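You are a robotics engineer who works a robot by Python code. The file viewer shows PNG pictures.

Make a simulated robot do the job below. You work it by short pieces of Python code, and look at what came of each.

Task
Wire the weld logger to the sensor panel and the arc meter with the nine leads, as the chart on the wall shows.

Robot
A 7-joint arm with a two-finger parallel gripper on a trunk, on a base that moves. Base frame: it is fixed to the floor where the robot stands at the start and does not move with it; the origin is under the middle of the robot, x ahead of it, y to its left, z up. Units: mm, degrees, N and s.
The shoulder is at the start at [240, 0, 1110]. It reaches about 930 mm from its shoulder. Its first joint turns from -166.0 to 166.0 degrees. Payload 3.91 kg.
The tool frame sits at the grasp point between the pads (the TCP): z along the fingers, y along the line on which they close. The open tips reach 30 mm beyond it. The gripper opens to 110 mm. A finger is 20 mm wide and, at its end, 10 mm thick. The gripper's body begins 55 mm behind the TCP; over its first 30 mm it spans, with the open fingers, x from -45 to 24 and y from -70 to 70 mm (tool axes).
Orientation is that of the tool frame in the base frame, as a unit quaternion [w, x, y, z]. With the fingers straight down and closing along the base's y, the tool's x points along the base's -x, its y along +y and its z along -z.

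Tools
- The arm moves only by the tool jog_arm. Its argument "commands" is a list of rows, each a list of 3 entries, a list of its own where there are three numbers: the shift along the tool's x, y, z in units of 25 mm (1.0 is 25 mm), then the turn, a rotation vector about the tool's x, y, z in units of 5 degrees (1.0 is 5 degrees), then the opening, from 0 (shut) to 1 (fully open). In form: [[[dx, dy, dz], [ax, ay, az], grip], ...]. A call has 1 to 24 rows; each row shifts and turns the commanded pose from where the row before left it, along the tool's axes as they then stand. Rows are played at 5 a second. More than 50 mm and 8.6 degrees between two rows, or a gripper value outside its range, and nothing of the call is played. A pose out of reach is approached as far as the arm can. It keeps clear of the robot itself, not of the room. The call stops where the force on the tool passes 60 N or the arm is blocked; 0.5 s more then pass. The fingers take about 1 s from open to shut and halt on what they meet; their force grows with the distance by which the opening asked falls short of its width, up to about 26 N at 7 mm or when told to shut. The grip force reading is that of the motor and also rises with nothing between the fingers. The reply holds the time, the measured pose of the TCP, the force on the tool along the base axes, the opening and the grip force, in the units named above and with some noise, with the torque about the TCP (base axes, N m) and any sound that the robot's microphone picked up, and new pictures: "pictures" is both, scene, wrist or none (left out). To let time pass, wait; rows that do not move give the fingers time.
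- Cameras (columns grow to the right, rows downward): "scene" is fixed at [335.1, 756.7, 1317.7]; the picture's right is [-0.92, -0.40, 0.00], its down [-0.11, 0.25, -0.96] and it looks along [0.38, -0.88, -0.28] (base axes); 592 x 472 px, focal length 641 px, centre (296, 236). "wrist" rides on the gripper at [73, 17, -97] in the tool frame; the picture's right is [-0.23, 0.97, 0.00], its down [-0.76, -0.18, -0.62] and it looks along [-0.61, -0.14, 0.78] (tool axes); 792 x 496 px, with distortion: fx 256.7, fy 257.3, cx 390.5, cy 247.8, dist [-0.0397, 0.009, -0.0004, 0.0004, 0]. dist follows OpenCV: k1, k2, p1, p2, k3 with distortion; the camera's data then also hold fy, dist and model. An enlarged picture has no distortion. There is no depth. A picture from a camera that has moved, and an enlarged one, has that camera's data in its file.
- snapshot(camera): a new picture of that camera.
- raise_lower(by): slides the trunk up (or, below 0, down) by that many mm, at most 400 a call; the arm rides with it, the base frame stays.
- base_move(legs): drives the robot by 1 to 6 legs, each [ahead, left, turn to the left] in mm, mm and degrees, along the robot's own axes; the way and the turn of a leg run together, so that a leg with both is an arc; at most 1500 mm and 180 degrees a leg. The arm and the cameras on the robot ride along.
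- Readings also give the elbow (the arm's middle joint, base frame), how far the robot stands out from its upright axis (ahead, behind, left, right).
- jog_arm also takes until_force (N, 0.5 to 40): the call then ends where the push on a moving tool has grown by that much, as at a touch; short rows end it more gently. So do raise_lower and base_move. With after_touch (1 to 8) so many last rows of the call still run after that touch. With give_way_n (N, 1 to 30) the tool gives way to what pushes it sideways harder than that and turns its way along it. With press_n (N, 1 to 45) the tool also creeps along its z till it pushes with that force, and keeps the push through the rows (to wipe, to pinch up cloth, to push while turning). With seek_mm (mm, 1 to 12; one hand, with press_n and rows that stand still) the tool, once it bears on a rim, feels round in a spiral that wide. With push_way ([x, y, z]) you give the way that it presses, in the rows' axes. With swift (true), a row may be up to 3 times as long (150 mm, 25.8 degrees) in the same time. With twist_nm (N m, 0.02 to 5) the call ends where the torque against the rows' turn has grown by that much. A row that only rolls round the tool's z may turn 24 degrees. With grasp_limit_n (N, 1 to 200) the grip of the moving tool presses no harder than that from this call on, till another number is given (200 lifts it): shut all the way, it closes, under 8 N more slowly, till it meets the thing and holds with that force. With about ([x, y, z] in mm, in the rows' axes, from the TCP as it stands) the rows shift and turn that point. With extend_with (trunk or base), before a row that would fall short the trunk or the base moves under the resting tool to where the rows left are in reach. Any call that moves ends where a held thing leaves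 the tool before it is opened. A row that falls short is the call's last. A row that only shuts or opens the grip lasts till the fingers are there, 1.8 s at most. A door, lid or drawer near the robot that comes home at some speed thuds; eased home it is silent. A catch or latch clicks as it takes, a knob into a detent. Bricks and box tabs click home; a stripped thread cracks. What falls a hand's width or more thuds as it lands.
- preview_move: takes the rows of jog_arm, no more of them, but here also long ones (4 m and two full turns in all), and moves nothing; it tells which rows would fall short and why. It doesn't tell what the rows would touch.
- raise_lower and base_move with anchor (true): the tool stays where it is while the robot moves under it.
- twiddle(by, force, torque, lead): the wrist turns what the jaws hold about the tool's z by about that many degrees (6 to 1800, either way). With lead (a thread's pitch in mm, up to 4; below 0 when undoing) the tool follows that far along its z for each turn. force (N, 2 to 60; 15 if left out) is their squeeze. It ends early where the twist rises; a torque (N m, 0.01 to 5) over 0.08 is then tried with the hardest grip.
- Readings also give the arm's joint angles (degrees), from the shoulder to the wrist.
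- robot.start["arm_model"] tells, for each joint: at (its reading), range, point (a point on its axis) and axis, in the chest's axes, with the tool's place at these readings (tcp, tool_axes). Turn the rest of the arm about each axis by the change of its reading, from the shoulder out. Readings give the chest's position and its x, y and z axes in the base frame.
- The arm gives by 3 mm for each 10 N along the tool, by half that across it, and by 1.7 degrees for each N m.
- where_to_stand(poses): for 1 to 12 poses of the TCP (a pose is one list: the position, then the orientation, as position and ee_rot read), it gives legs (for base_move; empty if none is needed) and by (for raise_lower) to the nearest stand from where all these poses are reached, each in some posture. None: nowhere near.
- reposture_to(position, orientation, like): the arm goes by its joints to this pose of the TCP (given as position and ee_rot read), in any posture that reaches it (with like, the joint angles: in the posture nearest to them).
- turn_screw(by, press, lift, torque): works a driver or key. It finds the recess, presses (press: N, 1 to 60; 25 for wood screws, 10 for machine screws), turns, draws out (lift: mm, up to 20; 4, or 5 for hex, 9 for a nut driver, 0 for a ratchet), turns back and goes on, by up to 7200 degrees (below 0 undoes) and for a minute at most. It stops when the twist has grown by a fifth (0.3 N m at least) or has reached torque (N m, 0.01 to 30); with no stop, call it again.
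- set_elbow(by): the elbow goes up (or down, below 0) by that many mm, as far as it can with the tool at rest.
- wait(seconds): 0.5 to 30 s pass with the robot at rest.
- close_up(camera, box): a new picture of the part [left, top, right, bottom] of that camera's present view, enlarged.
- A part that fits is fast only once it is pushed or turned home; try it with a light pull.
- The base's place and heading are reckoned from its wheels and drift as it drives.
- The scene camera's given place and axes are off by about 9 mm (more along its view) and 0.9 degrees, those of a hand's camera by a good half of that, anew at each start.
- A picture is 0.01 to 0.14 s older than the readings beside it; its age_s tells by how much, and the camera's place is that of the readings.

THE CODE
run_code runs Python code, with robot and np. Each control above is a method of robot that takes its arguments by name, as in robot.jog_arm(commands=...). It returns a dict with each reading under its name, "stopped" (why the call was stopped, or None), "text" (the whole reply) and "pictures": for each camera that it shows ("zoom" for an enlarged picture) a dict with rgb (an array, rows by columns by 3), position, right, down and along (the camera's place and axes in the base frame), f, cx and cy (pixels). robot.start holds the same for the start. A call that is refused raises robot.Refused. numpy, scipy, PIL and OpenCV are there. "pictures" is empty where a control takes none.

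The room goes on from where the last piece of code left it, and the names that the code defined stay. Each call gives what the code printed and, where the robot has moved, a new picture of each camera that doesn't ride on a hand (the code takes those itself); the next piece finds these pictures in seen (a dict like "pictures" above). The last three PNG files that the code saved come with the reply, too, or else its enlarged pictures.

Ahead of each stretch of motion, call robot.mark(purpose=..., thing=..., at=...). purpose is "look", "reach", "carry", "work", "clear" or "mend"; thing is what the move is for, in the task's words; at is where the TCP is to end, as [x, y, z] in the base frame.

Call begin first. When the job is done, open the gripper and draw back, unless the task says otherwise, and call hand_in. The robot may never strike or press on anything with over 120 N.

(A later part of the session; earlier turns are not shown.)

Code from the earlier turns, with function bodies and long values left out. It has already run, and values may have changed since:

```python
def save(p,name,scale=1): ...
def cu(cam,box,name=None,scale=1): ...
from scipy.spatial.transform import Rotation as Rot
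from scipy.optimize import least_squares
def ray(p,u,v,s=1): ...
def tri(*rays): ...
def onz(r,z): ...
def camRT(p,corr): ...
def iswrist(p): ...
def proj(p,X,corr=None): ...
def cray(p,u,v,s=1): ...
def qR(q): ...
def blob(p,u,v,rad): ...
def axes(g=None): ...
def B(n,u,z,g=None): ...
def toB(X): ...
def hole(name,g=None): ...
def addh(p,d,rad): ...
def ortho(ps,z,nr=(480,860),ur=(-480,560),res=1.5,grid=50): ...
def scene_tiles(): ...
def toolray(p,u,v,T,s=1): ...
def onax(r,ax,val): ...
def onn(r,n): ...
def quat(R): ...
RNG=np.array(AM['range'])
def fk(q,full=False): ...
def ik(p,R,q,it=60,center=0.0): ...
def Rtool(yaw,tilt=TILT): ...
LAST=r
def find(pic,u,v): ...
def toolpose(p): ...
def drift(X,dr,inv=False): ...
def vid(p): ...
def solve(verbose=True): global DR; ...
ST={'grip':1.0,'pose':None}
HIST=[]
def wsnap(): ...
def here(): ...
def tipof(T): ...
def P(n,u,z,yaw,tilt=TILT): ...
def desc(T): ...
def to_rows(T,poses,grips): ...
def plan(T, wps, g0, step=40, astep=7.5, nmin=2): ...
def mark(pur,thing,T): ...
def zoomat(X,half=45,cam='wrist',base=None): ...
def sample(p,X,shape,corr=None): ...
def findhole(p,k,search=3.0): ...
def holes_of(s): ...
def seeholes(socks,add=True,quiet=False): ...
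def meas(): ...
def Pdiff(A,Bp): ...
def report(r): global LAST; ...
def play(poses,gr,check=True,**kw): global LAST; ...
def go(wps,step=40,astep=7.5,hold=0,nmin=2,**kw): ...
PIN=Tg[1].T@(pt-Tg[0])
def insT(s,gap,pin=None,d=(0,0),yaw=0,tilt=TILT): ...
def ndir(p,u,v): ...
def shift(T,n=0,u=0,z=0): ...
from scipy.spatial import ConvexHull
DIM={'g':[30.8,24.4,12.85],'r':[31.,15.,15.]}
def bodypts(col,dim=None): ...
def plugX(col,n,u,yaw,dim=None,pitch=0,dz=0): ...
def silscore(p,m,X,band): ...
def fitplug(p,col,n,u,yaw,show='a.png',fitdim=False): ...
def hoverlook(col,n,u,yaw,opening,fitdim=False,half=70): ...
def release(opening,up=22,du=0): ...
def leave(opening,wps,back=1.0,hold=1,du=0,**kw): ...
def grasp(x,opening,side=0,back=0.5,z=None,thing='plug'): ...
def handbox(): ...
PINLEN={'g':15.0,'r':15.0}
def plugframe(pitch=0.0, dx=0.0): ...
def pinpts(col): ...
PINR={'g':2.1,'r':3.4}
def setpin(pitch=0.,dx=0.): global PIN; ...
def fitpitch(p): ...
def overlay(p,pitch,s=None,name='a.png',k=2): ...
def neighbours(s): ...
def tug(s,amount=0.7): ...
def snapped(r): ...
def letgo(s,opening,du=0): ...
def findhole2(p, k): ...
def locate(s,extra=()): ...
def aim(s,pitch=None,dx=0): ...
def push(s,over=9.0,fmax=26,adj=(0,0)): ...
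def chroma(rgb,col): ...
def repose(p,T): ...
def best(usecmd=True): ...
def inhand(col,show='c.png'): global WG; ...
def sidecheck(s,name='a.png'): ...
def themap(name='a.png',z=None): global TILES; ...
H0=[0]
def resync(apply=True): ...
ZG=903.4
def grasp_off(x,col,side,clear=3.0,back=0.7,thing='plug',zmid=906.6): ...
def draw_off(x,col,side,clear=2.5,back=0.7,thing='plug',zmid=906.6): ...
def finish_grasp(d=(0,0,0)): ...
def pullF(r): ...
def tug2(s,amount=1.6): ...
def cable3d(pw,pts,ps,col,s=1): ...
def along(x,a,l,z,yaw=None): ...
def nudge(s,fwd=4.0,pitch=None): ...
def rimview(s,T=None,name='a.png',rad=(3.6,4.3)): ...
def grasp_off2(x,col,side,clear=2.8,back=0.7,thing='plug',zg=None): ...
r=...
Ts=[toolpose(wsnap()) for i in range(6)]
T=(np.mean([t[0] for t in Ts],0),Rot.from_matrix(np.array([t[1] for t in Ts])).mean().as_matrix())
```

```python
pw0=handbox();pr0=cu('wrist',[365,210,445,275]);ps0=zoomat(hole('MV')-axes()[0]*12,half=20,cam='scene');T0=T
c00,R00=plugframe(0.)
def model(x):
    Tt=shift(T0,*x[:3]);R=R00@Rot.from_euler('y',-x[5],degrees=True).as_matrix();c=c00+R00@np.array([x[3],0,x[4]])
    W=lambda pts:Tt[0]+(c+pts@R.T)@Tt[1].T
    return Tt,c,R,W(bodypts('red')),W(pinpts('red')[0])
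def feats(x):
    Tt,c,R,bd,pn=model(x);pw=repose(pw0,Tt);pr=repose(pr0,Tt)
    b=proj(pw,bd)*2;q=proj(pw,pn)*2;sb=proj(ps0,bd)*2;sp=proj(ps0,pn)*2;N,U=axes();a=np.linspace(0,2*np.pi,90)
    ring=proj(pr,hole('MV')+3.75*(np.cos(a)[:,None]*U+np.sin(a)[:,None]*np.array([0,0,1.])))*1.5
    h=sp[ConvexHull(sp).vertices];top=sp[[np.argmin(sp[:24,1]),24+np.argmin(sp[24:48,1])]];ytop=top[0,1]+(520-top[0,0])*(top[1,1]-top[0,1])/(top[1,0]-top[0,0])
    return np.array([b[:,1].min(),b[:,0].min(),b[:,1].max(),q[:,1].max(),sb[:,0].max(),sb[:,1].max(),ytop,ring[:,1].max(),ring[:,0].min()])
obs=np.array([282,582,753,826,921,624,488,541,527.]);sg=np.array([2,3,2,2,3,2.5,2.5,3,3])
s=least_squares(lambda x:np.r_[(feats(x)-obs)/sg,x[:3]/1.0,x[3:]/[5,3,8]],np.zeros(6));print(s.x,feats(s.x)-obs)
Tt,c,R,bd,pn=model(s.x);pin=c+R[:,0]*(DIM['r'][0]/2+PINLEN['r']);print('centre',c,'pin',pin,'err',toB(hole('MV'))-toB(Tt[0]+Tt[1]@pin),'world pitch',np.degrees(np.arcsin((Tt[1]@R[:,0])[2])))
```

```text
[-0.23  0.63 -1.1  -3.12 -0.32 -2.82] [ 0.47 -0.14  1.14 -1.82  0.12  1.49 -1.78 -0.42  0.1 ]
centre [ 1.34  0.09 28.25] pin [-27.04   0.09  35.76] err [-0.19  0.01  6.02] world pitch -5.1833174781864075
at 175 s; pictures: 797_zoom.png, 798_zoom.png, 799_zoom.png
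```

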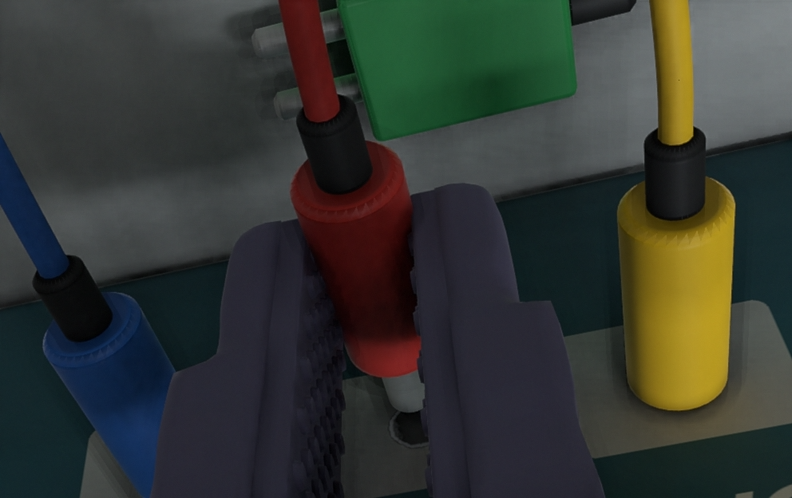

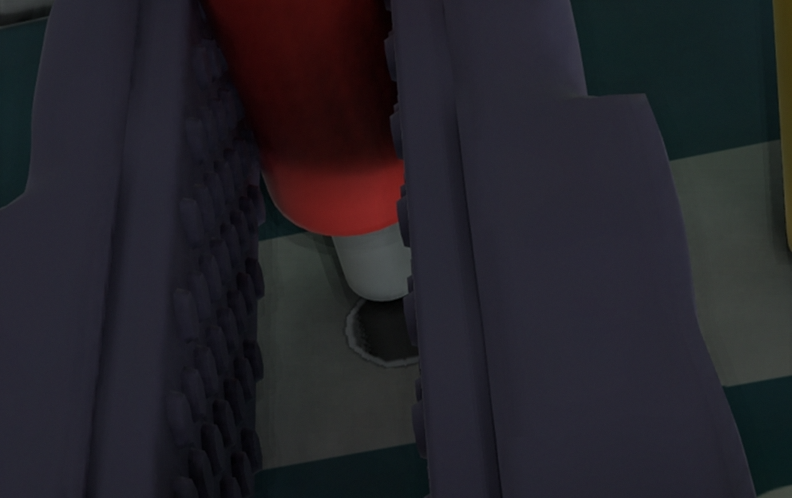

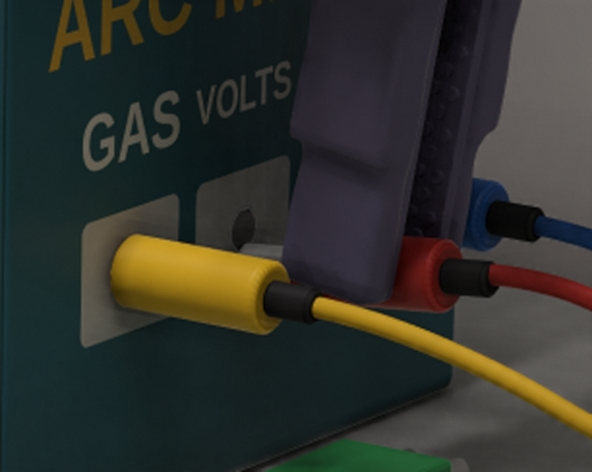

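```python
ST['plugc']=c;setpin(-2.82);ST['cmd']=(0.5*(Tt[0]+ST['cmd'][0]),ST['cmd'][1]);HIST[-1]['cmd']=ST['cmd'];H0[0]=len(HIST)-1
tg=insT('MV',2.8,tilt=14.8,d=(0,0.3));mark('mend',ST['thing']+' to arc meter VOLTS',tg)
mid=insT('MV',4.0,tilt=12.3,d=(0,-3.5))
r=play([mid,tg,tg,tg],[0]*4)
ST['loc']=meas();ST['err']=toB(hole('MV'))-toB(ST['loc'][0]+ST['loc'][1]@PIN);print(ST['err'])
rimview('MV');sidecheck('MV','c.png')
```

```text
t 176.1 tip n 804.5 u -347.8 z 949.0 yaw -0.10 tilt 14.89 roll -0.01 | cam-cmd [-1.57 -1.32 -0.07 -0.01 -0.09 -0.1 ] pos-cmd [-1.29 -2.47  0.47] 
    F nuz [ 1.14  0.37 -0.7 ] M [ 0.01 -0.03  0.01] open 12.0 gf 26.1 | q [ -2 100  92  79 -86 -87 -77] elbow [ 628.   -4. 1171.]  ['mean force: [-0.51, 0.12, 0.03]']
[ 4.23  1.93 -0.54]
centre [632.88 433.4 ] per mm n [ 2.99 10.09] u [17.53 -3.2 ] z [ 1.79 14.35]
px/mm 10.340349844965875
at 176 s; pictures: scene, a.png, c.png
```

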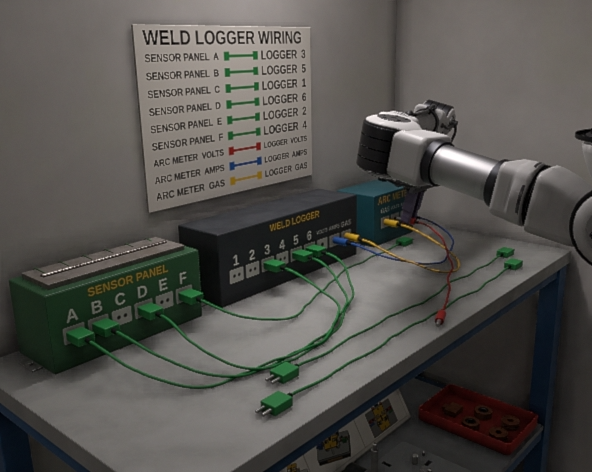

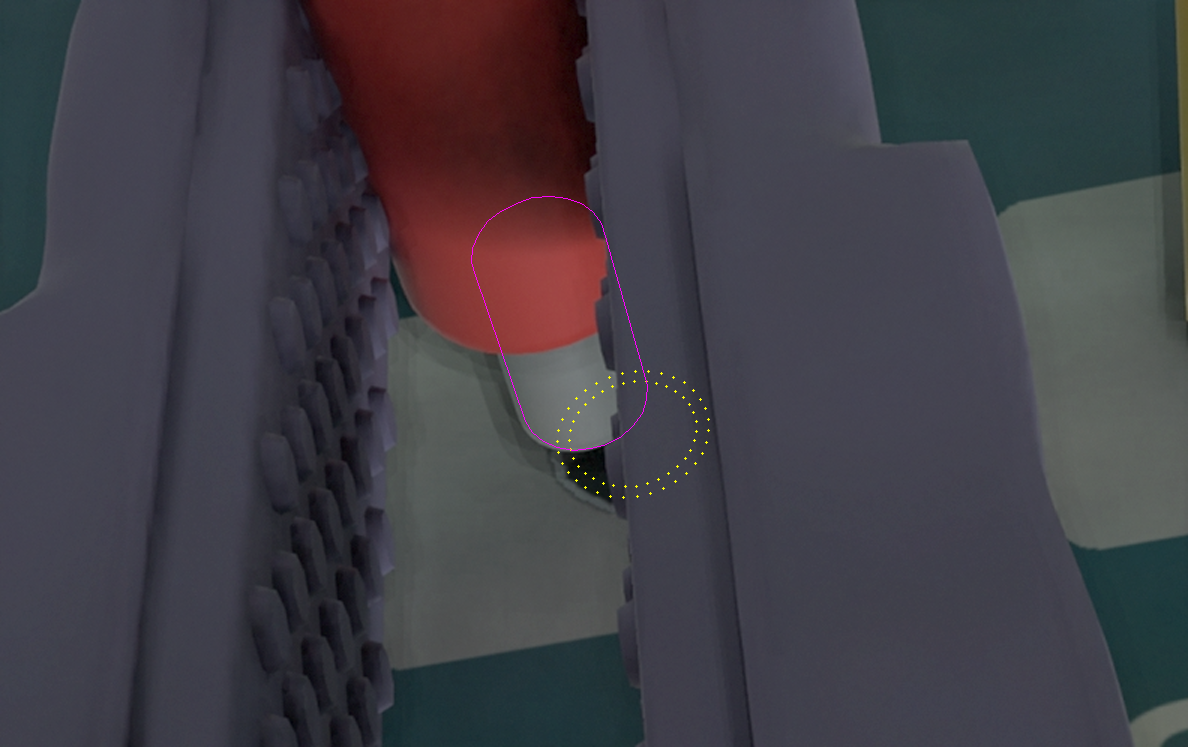

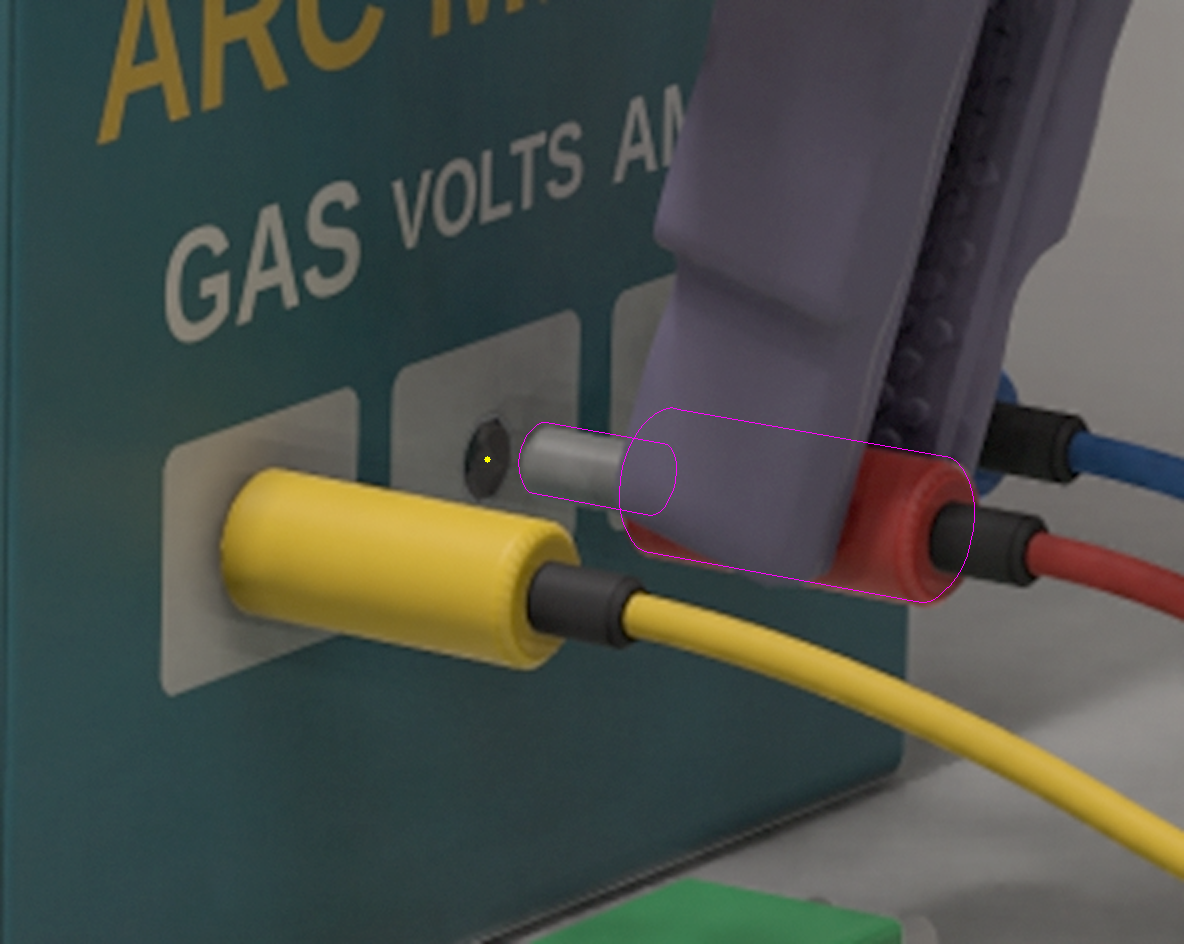

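```python
t=shift(ST['cmd'],n=2.2,u=1.5,z=0.0);mark('mend',ST['thing']+' to arc meter VOLTS',t)
r=play([t,t],[0,0])
ST['loc']=meas();ST['err']=toB(hole('MV'))-toB(ST['loc'][0]+ST['loc'][1]@PIN);print(ST['err'])
rimview('MV');sidecheck('MV','c.png')
```

```text
t 176.7 tip n 807.3 u -347.3 z 950.1 yaw -0.09 tilt 14.76 roll -0.09 | cam-cmd [-0.92 -2.37  1.02 -0.09  0.04 -0.09] pos-cmd [-0.69 -2.09  0.75] 
    F nuz [0.51 0.38 0.  ] M [ 0.01 -0.01  0.01] open 12.0 gf 25.3 | q [ -2 100  92  79 -86 -87 -76] elbow [ 628.   -4. 1171.]  
[ 1.41  0.76 -1.18]
centre [602.61 399.21] per mm n [ 3.17 10.39] u [17.69 -3.24] z [ 1.67 14.36]
px/mm 10.340349844965875
at 177 s; pictures: scene, a.png, c.png
```

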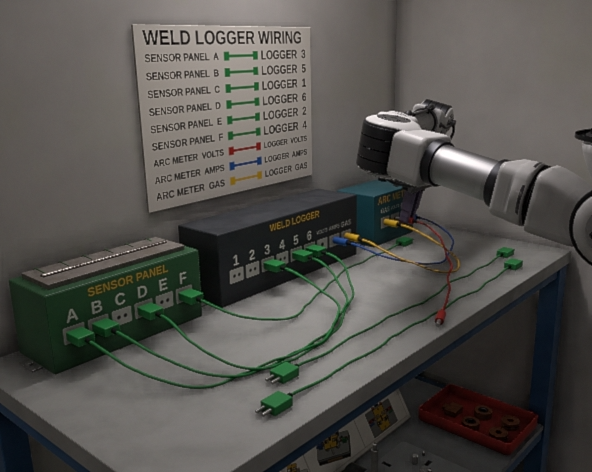

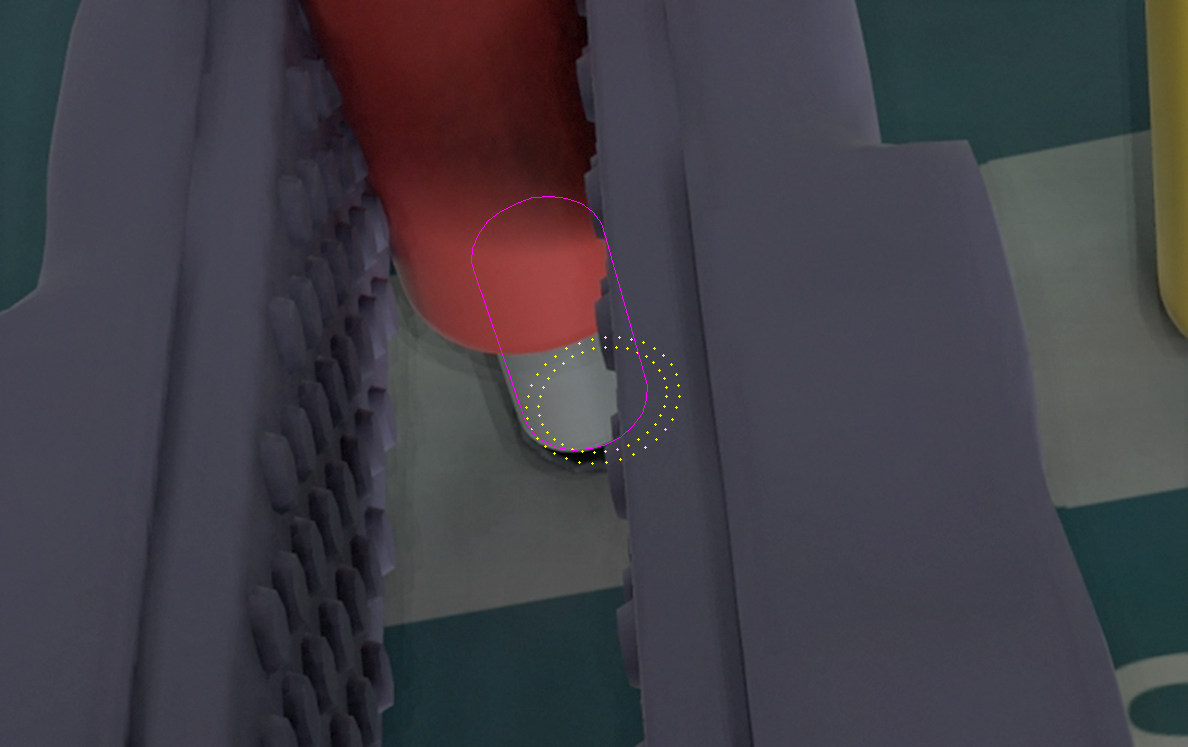

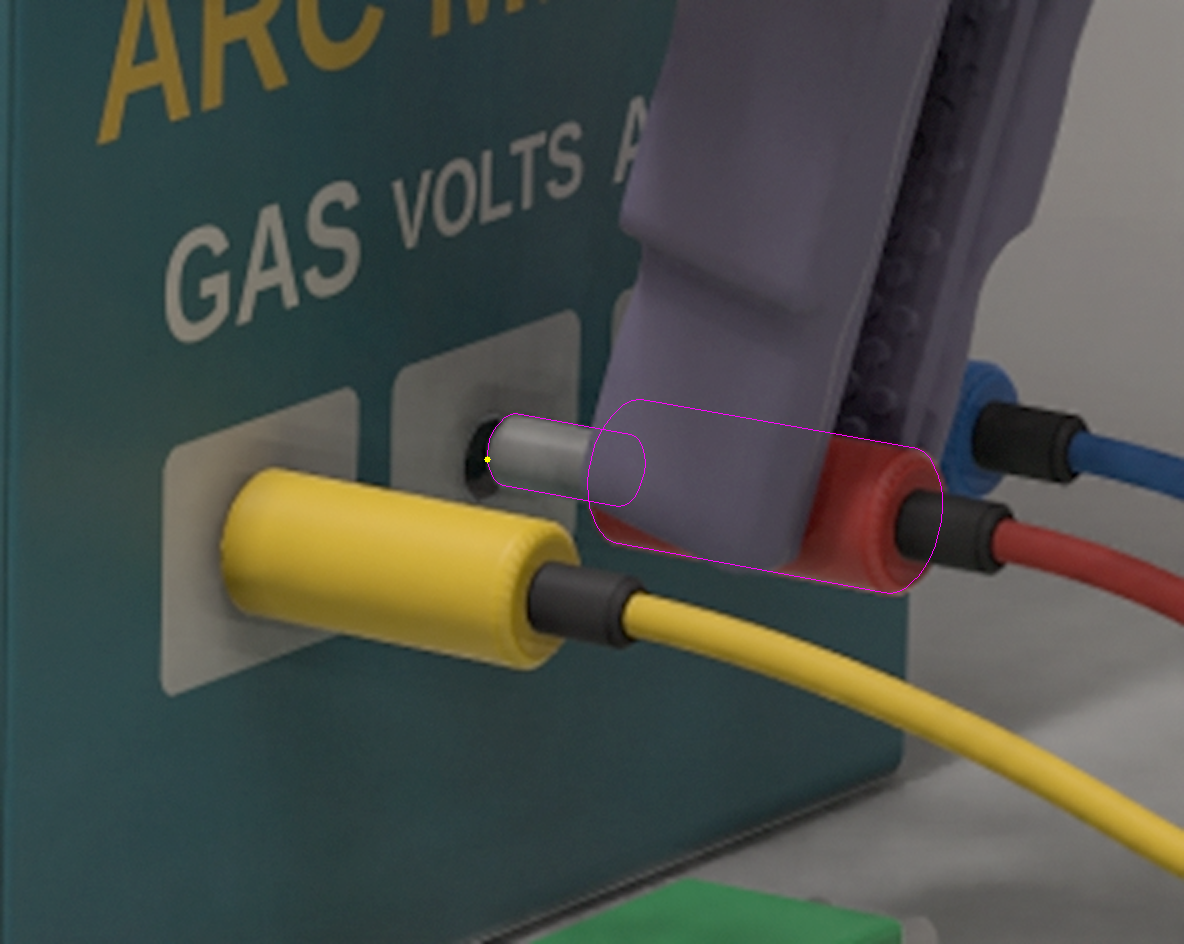

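```python
c=ST['cmd'];t=shift(c,n=5.5,u=0.2,z=-0.7);mark('work','press '+ST['thing']+' home in arc meter VOLTS',shift(c,n=15.5))
r=play([shift(c,n=0.8,u=0.2,z=-0.7),shift(c,n=3,u=0.2,z=-0.7),t,t],[0]*4)
ST['loc']=meas();ST['err']=toB(hole('MV'))-toB(ST['loc'][0]+ST['loc'][1]@PIN);print(ST['err'])
sidecheck('MV','c.png')
```

```text
t 177.7 tip n 812.2 u -345.1 z 949.7 yaw -0.00 tilt 14.70 roll 0.06 | cam-cmd [-1.54 -0.28  1.36  0.06  0.1  -0.  ] pos-cmd [-0.93 -1.47  0.13] 
    F nuz [-2.36  2.38 -0.4 ] M [0.01 0.1  0.07] open 12.0 gf 26.1 | q [ -2 101  93  77 -87 -86 -76] elbow [ 624.   -7. 1173.]  
[-3.68 -0.84 -0.29]
px/mm 10.340349844965875
at 178 s; pictures: scene, c.png
```

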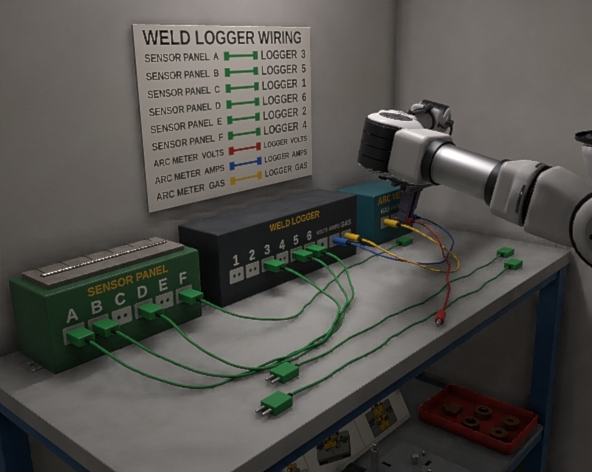

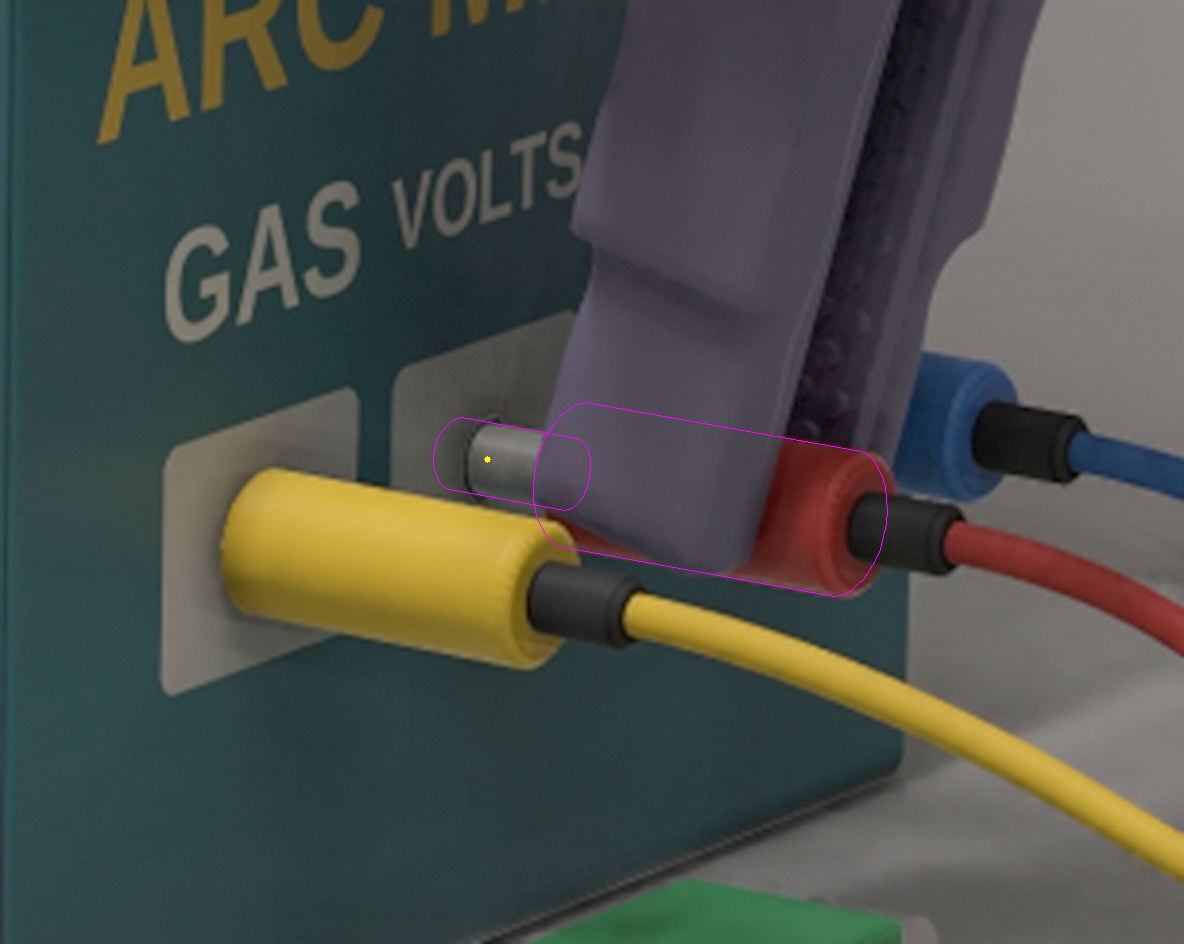

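```python
c=ST['cmd'];ps=[shift(c,n=a) for a in (3,7,11,14.5,17,17)]
r=play(ps,[0]*6,until_force=30);T=meas();print('depth',toB(T[0]+T[1]@PIN)[0]-toB(hole('MV'))[0])
if snapped(r): r=tug2('MV')
save(handbox(),'a.png',1.5)
xl=fitplug(zoomat(B(532,-20,906),half=26,cam='scene'),'red',534,-20,112,show='b.png');themap('c.png')
```

```text
t 179.0 tip n 822.1 u -346.2 z 949.4 yaw -0.18 tilt 13.87 roll 0.16 | cam-cmd [-8.63 -1.38  1.05  0.17  0.93 -0.18] pos-cmd [-8.13 -2.14  0.73] 
    F nuz [-17.85   4.34   1.8 ] M [0.08 0.36 0.14] open 12.0 gf 26.5 | q [ -1 100  93  74 -87 -86 -73] elbow [ 626.  -15. 1167.]  ['heard: snap']
depth 13.541304163149675
t 179.9 tip n 822.9 u -345.8 z 948.6 yaw -0.03 tilt 15.46 roll -0.17 | cam-cmd [ 2.45 -1.05  0.3  -0.17 -0.66 -0.03] pos-cmd [ 2.2  -0.97  0.54] 
    F nuz [ 4.27 -0.49  2.6 ] M [-0.01 -0.23 -0.02] open 12.0 gf 26.1 | q [ -2 100  92  76 -86 -86 -74] elbow [ 629.   -8. 1167.]  ['mean force: [5.23, -2.1, 2.66]']
moved back -0.4
PULL 5.6
plug red [530.71 -16.78 114.08] score 0.64
at 180 s; pictures: scene, a.png, b.png, c.png
```

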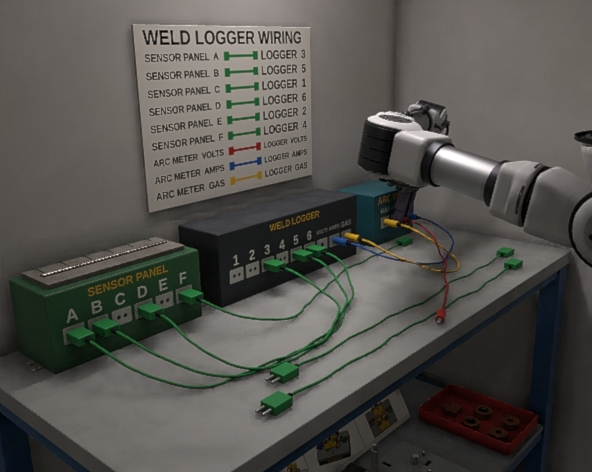

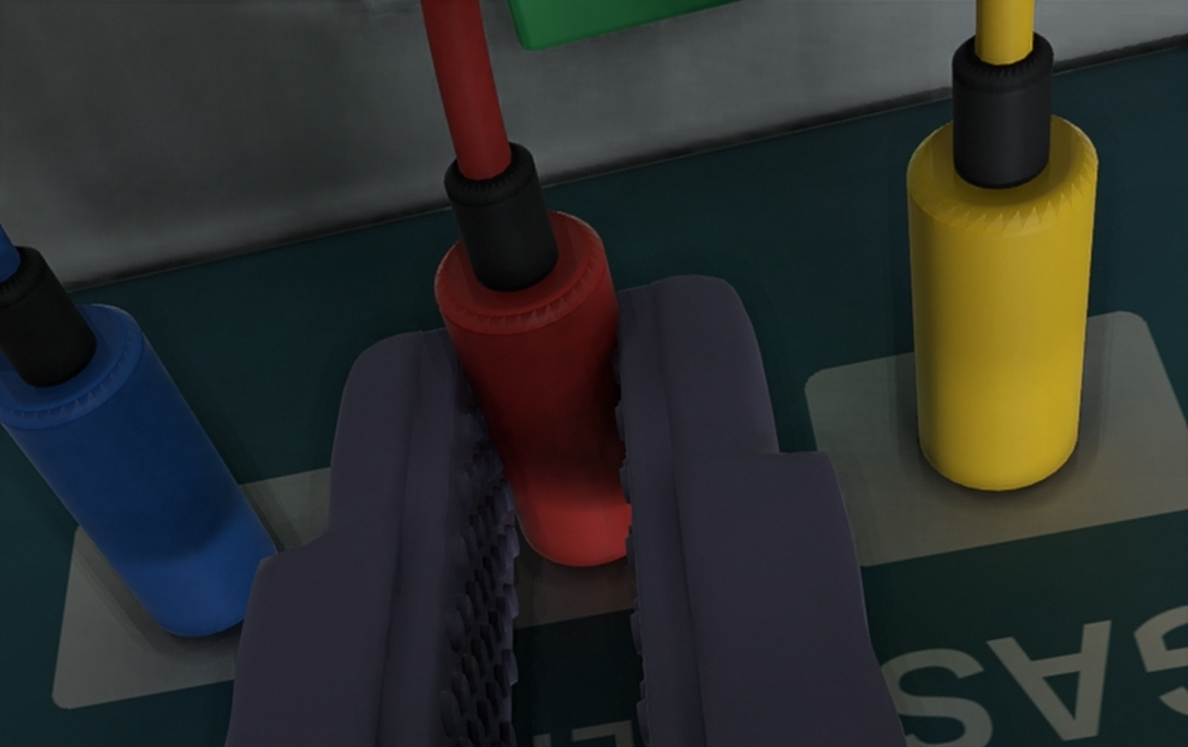

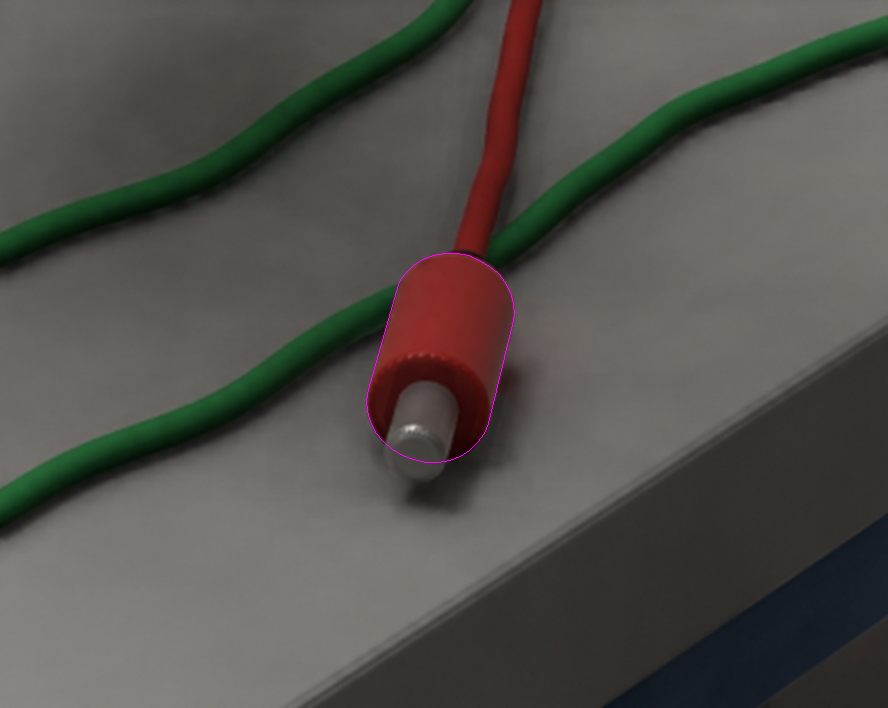

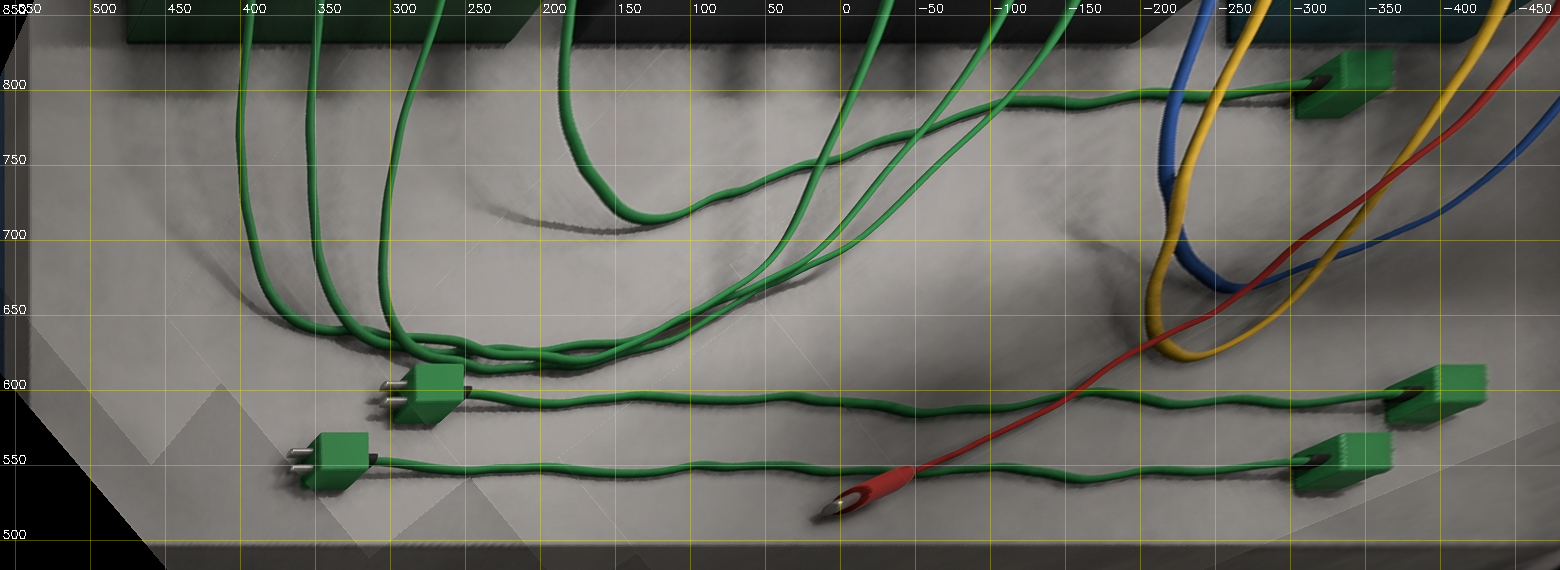

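```python
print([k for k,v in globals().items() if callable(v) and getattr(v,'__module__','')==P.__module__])
print(robot.start['arm_model']);print({k:v for k,v in LAST.items() if k not in('pictures','text','cam','cmd')})
c=ST['cmd']
for yaw in (85,90,95,100,105,114):
    poses,gr=plan(c,[(shift(c,n=-6,z=28),22),(P(740,-250,992,20),28),(P(570,-50,972,yaw-14),35),(P(528,-18,942,yaw),35),(P(528,-18,904,yaw),35)],ST['grip'],step=48,astep=8.4)
    pv=robot.preview_move(commands=to_rows(c,poses,gr));print(yaw,len(poses),pv['text'][:400])
```

```text
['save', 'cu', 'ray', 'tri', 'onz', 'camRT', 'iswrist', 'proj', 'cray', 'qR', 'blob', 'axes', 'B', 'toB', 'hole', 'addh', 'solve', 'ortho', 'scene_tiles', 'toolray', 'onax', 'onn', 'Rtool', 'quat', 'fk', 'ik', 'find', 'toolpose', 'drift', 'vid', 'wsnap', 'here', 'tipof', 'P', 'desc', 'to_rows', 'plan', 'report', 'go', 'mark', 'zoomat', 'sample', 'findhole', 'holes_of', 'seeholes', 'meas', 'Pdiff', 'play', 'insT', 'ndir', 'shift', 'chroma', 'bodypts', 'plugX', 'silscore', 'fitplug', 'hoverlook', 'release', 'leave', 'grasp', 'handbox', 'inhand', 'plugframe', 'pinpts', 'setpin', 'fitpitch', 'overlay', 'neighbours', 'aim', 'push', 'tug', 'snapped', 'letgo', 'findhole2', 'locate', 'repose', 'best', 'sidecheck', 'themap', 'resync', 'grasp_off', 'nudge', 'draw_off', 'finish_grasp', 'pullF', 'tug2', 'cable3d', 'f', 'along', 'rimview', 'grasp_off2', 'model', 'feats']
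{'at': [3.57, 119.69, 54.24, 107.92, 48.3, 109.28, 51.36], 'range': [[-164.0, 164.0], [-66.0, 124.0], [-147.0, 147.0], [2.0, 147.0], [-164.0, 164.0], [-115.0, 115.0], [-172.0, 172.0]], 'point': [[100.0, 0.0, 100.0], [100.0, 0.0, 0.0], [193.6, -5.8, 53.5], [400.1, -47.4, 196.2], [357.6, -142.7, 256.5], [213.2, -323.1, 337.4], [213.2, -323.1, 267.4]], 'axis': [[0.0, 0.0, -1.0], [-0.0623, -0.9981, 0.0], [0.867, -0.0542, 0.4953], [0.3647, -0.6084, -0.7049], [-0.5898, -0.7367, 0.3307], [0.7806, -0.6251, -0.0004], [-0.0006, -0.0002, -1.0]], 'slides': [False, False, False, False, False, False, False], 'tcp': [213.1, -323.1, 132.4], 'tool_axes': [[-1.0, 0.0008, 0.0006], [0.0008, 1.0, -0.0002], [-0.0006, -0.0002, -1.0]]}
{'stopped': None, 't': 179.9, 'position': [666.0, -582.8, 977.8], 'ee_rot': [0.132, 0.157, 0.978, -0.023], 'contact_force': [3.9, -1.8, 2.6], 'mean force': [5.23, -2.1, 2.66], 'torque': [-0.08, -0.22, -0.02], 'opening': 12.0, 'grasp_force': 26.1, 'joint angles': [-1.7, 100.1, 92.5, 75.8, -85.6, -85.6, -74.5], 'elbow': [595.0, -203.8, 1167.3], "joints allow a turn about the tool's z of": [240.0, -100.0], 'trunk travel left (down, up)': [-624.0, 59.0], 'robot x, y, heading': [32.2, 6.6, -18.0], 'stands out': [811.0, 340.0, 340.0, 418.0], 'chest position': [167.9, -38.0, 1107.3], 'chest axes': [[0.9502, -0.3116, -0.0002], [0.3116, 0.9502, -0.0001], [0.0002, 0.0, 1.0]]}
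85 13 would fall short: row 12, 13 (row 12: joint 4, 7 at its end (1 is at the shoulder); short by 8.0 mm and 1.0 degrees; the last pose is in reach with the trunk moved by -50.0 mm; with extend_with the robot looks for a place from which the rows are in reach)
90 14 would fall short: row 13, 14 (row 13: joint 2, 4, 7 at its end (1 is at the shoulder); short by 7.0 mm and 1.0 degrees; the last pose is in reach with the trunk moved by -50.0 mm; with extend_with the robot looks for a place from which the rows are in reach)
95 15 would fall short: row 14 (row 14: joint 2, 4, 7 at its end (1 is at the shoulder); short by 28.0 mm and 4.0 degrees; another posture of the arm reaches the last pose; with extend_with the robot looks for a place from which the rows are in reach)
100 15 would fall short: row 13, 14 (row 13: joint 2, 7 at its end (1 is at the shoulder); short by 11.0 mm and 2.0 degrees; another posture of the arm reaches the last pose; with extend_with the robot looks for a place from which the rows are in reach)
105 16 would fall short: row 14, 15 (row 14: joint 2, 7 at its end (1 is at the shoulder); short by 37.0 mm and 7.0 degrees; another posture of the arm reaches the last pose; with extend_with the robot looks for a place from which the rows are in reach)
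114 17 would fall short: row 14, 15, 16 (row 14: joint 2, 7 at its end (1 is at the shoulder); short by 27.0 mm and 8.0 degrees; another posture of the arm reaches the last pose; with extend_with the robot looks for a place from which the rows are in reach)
at 180 s; pictures: scene
```

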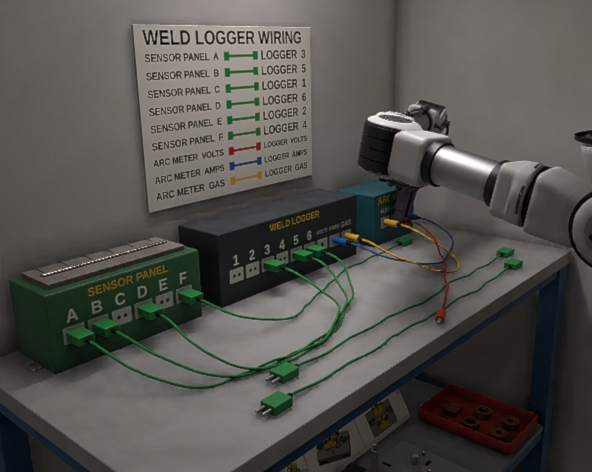

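```python
CH=np.array(LAST['chest position']);CA=np.array(LAST['chest axes']).T
q0=np.array(LAST['joint angles']);p_,R_=fk(q0);print(CH+CA@p_,LAST['position'])
RNG0=RNG.copy()
def sweep(T,dz=0,dn=0,du=0,qs=None,show=True):
    global RNG
    ch=CH+B(dn,du,dz);p=CA.T@(T[0]-ch);R=CA.T@T[1];RNG=RNG0+np.array([-60,60]);out=[]
    q,e=ik(p,R,qs if qs is not None else [-66,104,86,140,-99,-94,-157])
    for sgn in(1,-1):
        qq=q.copy();prev=None
        for i in range(14):
            pp,RR,pts,axs=fk(qq,True);J=np.r_[np.cross(axs,pp-pts).T/300,axs.T];v=np.linalg.svd(J)[2][-1]
            v=v*np.sign(v[1])*sgn if prev is None else v*np.sign(v@prev);prev=v
            out.append((sgn*i,qq.copy(),toB(ch+CA@pts[3]),np.min(np.minimum(qq-RNG0[:,0],RNG0[:,1]-qq))))
            qq,e=ik(p,R,qq+v*14,it=15)
    RNG=RNG0;out.sort(key=lambda o:o[0])
    if show:
        for o in out[::2]: print(o[0],np.round(o[1]).astype(int),'elbow',np.round(o[2]),'margin',round(o[3],1))
    return out
for dz in (0,-80):
    print('dz',dz);o=sweep(P(530,-17,903.4,114),dz)
```

```text
[ 666.41 -582.33  978.23] [666.0, -582.8, 977.8]
dz 0
-13 [ -14   27   31  144  -36 -173 -163] elbow [459.  44. 799.] margin -58.4
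-11 [ -20   29   38  144  -55 -171 -181] elbow [464.  64. 805.] margin -55.8
-9 [ -30   33   48  144  -71 -165 -196] elbow [473. 101. 819.] margin -49.7
-7 [ -41   44   61  144  -83 -153 -203] elbow [487. 165. 858.] margin -37.6
-5 [ -50   59   72  144  -90 -136 -205] elbow [500. 234. 931.] margin -33.2
-3 [ -54   77   80  144  -95 -117 -204] elbow [ 504.  283. 1032.] margin -32.2
-1 [ -57   96   86  144 -101  -99 -201] elbow [ 497.  296. 1145.] margin -29.5
0 [ -57  105   89  144 -104  -89 -199] elbow [ 490.  289. 1201.] margin -27.5
2 [ -56  124   96  144 -111  -72 -194] elbow [ 469.  247. 1304.] margin -22.0
4 [ -52  141  104  144 -120  -56 -186] elbow [ 443.  181. 1380.] margin -16.6
6 [ -43  154  116  144 -131  -45 -175] elbow [ 420.  112. 1423.] margin -29.6
8 [ -29  161  132  144 -142  -38 -165] elbow [ 404.   61. 1441.] margin -37.4
10 [ -13  165  150  144 -151  -35 -157] elbow [ 393.   26. 1448.] margin -41.3
12 [   5  167  169  144 -158  -33 -149] elbow [ 386.   -1. 1450.] margin -42.9
dz -80
-13 [ -25   51   40  141 -115 -158 -232] elbow [549. 120. 820.] margin -60.0
-11 [ -25   51   40  141 -115 -158 -232] elbow [549. 120. 820.] margin -60.0
-9 [ -25   51   40  141 -115 -158 -232] elbow [549. 120. 820.] margin -60.0
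-7 [ -31   55   46  141 -112 -152 -226] elbow [550. 154. 843.] margin -53.6
-5 [ -42   68   58  141 -110 -137 -216] elbow [544. 224. 912.] margin -43.6
-3 [ -51   84   66  141 -111 -120 -208] elbow [ 522.  276. 1007.] margin -35.5
-1 [ -58  102   73  141 -115 -102 -200] elbow [ 487.  294. 1113.] margin -27.6
0 [ -60  111   75  141 -118  -94 -195] elbow [ 465.  288. 1166.] margin -23.4
2 [ -65  130   80  141 -125  -78 -186] elbow [ 418.  250. 1261.] margin -13.6
4 [ -69  147   83  141 -136  -64 -173] elbow [ 372.  183. 1332.] margin -23.2
6 [ -73  163   85  141 -149  -54 -159] elbow [ 334.  103. 1373.] margin -39.2
8 [ -81  176   82  141 -162  -49 -144] elbow [ 310.   33. 1387.] margin -51.6
10 [ -98  179   66  141 -166  -48 -140] elbow [ 304.   15. 1387.] margin -54.7
12 [-118  179   46  141 -167  -48 -139] elbow [ 303.   11. 1388.] margin -55.2
at 180 s; pictures: none, as the robot has not moved
```

```python
for dz in (50,0,-40,-80,-120,-160,-220):
    res=[]
    for z in (903.4,942):
        o=sweep(P(523,-17,z,90),dz,show=False);Q=np.array([a[1] for a in o]);i=np.where((np.diff(Q[:,1])>0)&(Q[:-1,1]<122)&(Q[1:,1]>=122))[0]
        if len(i):
            i=i[0];t=(122-Q[i,1])/(Q[i+1,1]-Q[i,1]);q=Q[i]+t*(Q[i+1]-Q[i]);res.append((np.round(q).astype(int).tolist(),np.round(o[i][2]).tolist()))
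    print(dz,res)
```

```text
50 [([-49, 122, 107, 148, -96, -67, -182], [501.0, 241.0, 1324.0]), ([-55, 122, 96, 148, -103, -72, -178], [486.0, 272.0, 1296.0])]
0 [([-57, 122, 93, 148, -105, -74, -177], [481.0, 273.0, 1252.0]), ([-61, 122, 84, 147, -112, -79, -173], [462.0, 277.0, 1271.0])]
-40 [([-61, 122, 84, 147, -112, -79, -173], [461.0, 277.0, 1231.0]), ([-64, 122, 75, 145, -119, -84, -170], [443.0, 279.0, 1247.0])]
-80 [([-64, 122, 75, 145, -119, -84, -170], [443.0, 279.0, 1208.0]), ([-66, 122, 67, 142, -124, -89, -168], [426.0, 279.0, 1223.0])]
-120 [([-66, 122, 67, 142, -124, -89, -168], [425.0, 279.0, 1183.0]), ([-67, 122, 61, 138, -129, -95, -167], [444.0, 287.0, 1154.0])]
-160 [([-68, 122, 61, 138, -129, -95, -166], [444.0, 287.0, 1114.0]), ([-68, 122, 56, 134, -133, -100, -166], [434.0, 282.0, 1131.0])]
-220 [([-67, 122, 53, 131, -134, -103, -165], [428.0, 279.0, 1080.0]), ([-65, 122, 49, 126, -137, -109, -166], [420.0, 272.0, 1095.0])]
at 180 s; pictures: none, as the robot has not moved
```

```python
letgo('MV',21,du=-0.3)
c=ST['cmd'];ST['thing']='red lead, left plug';YW=88
wps=[(shift(c,n=-7,z=28),21),(P(745,-265,1010,18),28),(P(575,-60,1040,72),42),(P(523,-20,1040,YW),45)]
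poses,gr=plan(c,wps+[(P(523,-17,1003,YW),45)],ST['grip'],step=45,astep=8)
pv=robot.preview_move(commands=to_rows(c,poses,gr));print(pv['text'])
if 'would fall short' not in pv:
    mark('reach',ST['thing'],P(523,-17,ZG,YW))
    r=go(wps,step=45,astep=8)
    r=robot.raise_lower(by=-100);ST['cmd']=shift(ST['cmd'],z=-100);report(r)
    x=hoverlook('red',531,-17,114,22,half=80)
```

```text
t 180.7 tip n 819.8 u -346.3 z 948.0 yaw -0.16 tilt 14.89 roll -0.26 | cam-cmd [-1.7  -1.19 -0.3  -0.26 -0.09 -0.16] pos-cmd [-0.25 -0.2  -0.33] 
    F nuz [-0.38  0.82  1.  ] M [-0.03  0.02  0.02] open 21.0 gf 0.0 | q [ -2 100  92  76 -86 -86 -74] elbow [ 625.  -10. 1166.]  
every row is in reach
t 183.7 tip n 522.9 u -19.6 z 1039.3 yaw 87.96 tilt 11.94 roll 0.04 | cam-cmd [-0.14  0.43 -0.73 -0.06  0.04 -0.04] pos-cmd [ 1.33  0.03 -1.04] 
    F nuz [-0.13 -0.25 -0.2 ] M [ 0.01 -0.01 -0.03] open 44.9 gf 0.1 | q [ -62  115   64  140 -123  -98 -171] elbow [ 450.  288. 1273.]  
t 185.5 tip n 523.7 u -20.1 z 939.7 yaw 87.82 tilt 12.16 roll 0.13 | cam-cmd [ 0.67 -0.12 -0.29  0.16  0.12 -0.18] pos-cmd [1.7  0.42 0.47] 
    F nuz [ 0.16  0.16 -0.2 ] M [-0.03 -0.02  0.02] open 44.9 gf 0.0 | q [ -62  115   64  140 -123  -98 -171] elbow [ 447.  286. 1175.]  
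plug red [530.21 -17.41 113.16] score 0.67
at 186 s; pictures: scene, a.png
```

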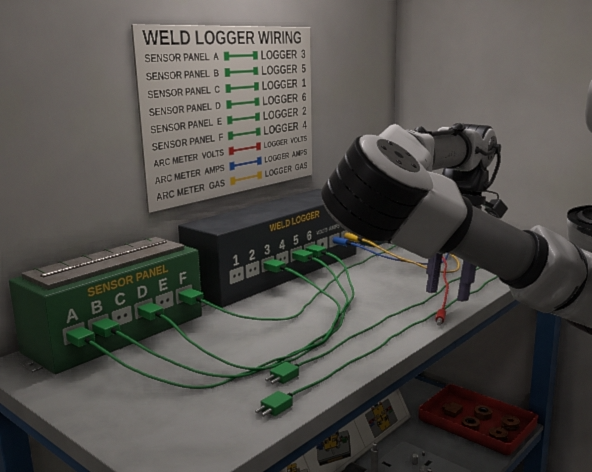

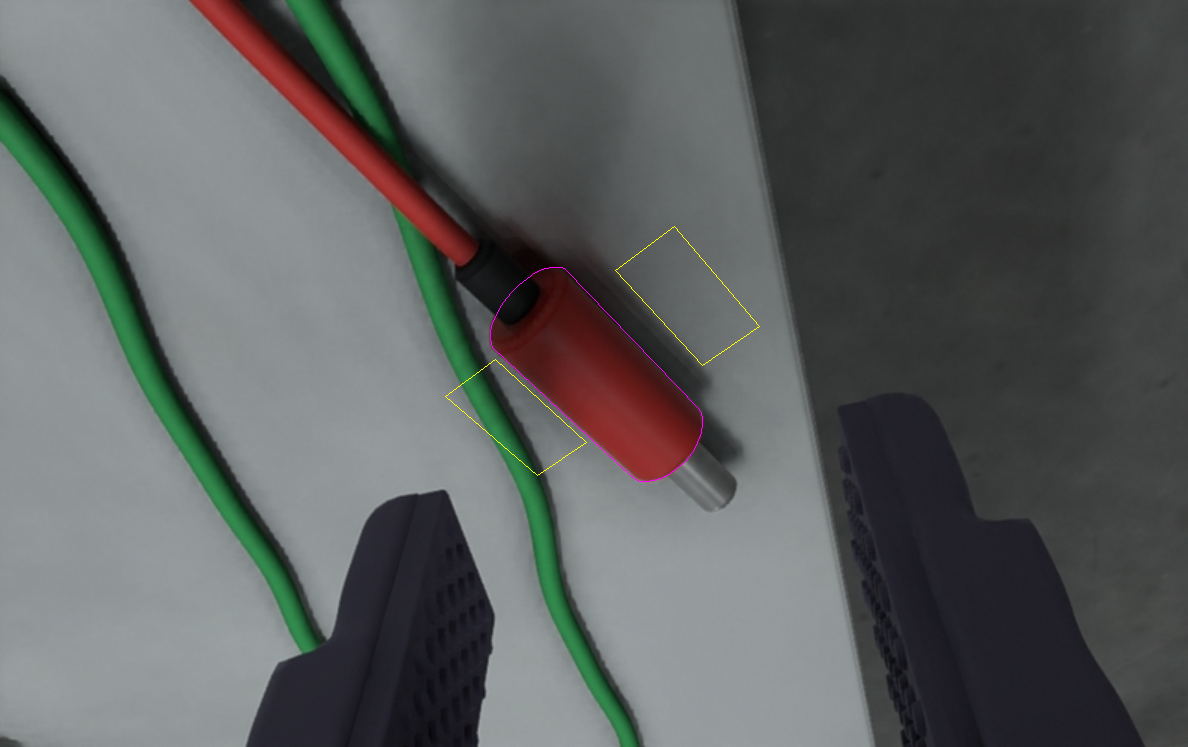

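```python
YW=89.5;n,u=522.8,-19.5;ST['gt']=P(n,u,ZG,YW);mark('reach',ST['thing'],ST['gt'])
poses=[P(n,u,z,yw) for z,yw in((932,88.5),(921,89),(913,YW),(908.3,YW),(907,YW),(907,YW),(907,YW),(907,YW))]
gr=np.array([46,46,46,46,44,35,26,18.5])/110
r=play(poses,list(gr));save(cu('wrist',[300,130,500,290]),'a.png',1.5)
```

```text
t 188.4 tip n 522.8 u -19.9 z 907.9 yaw 89.51 tilt 12.07 roll 0.11 | cam-cmd [-0.01 -0.42  0.87  0.07  0.11  0.01] pos-cmd [ 1.1  -0.08  1.06] 
    F nuz [0.19 0.38 3.  ] M [ 0.07 -0.03  0.05] open 16.5 gf 2.2 | q [ -62  116   70  143 -120  -93 -172] elbow [ 450.  282. 1179.]  ['mean force: [-0.38, -0.16, 1.87]']
at 188 s; pictures: scene, a.png
```

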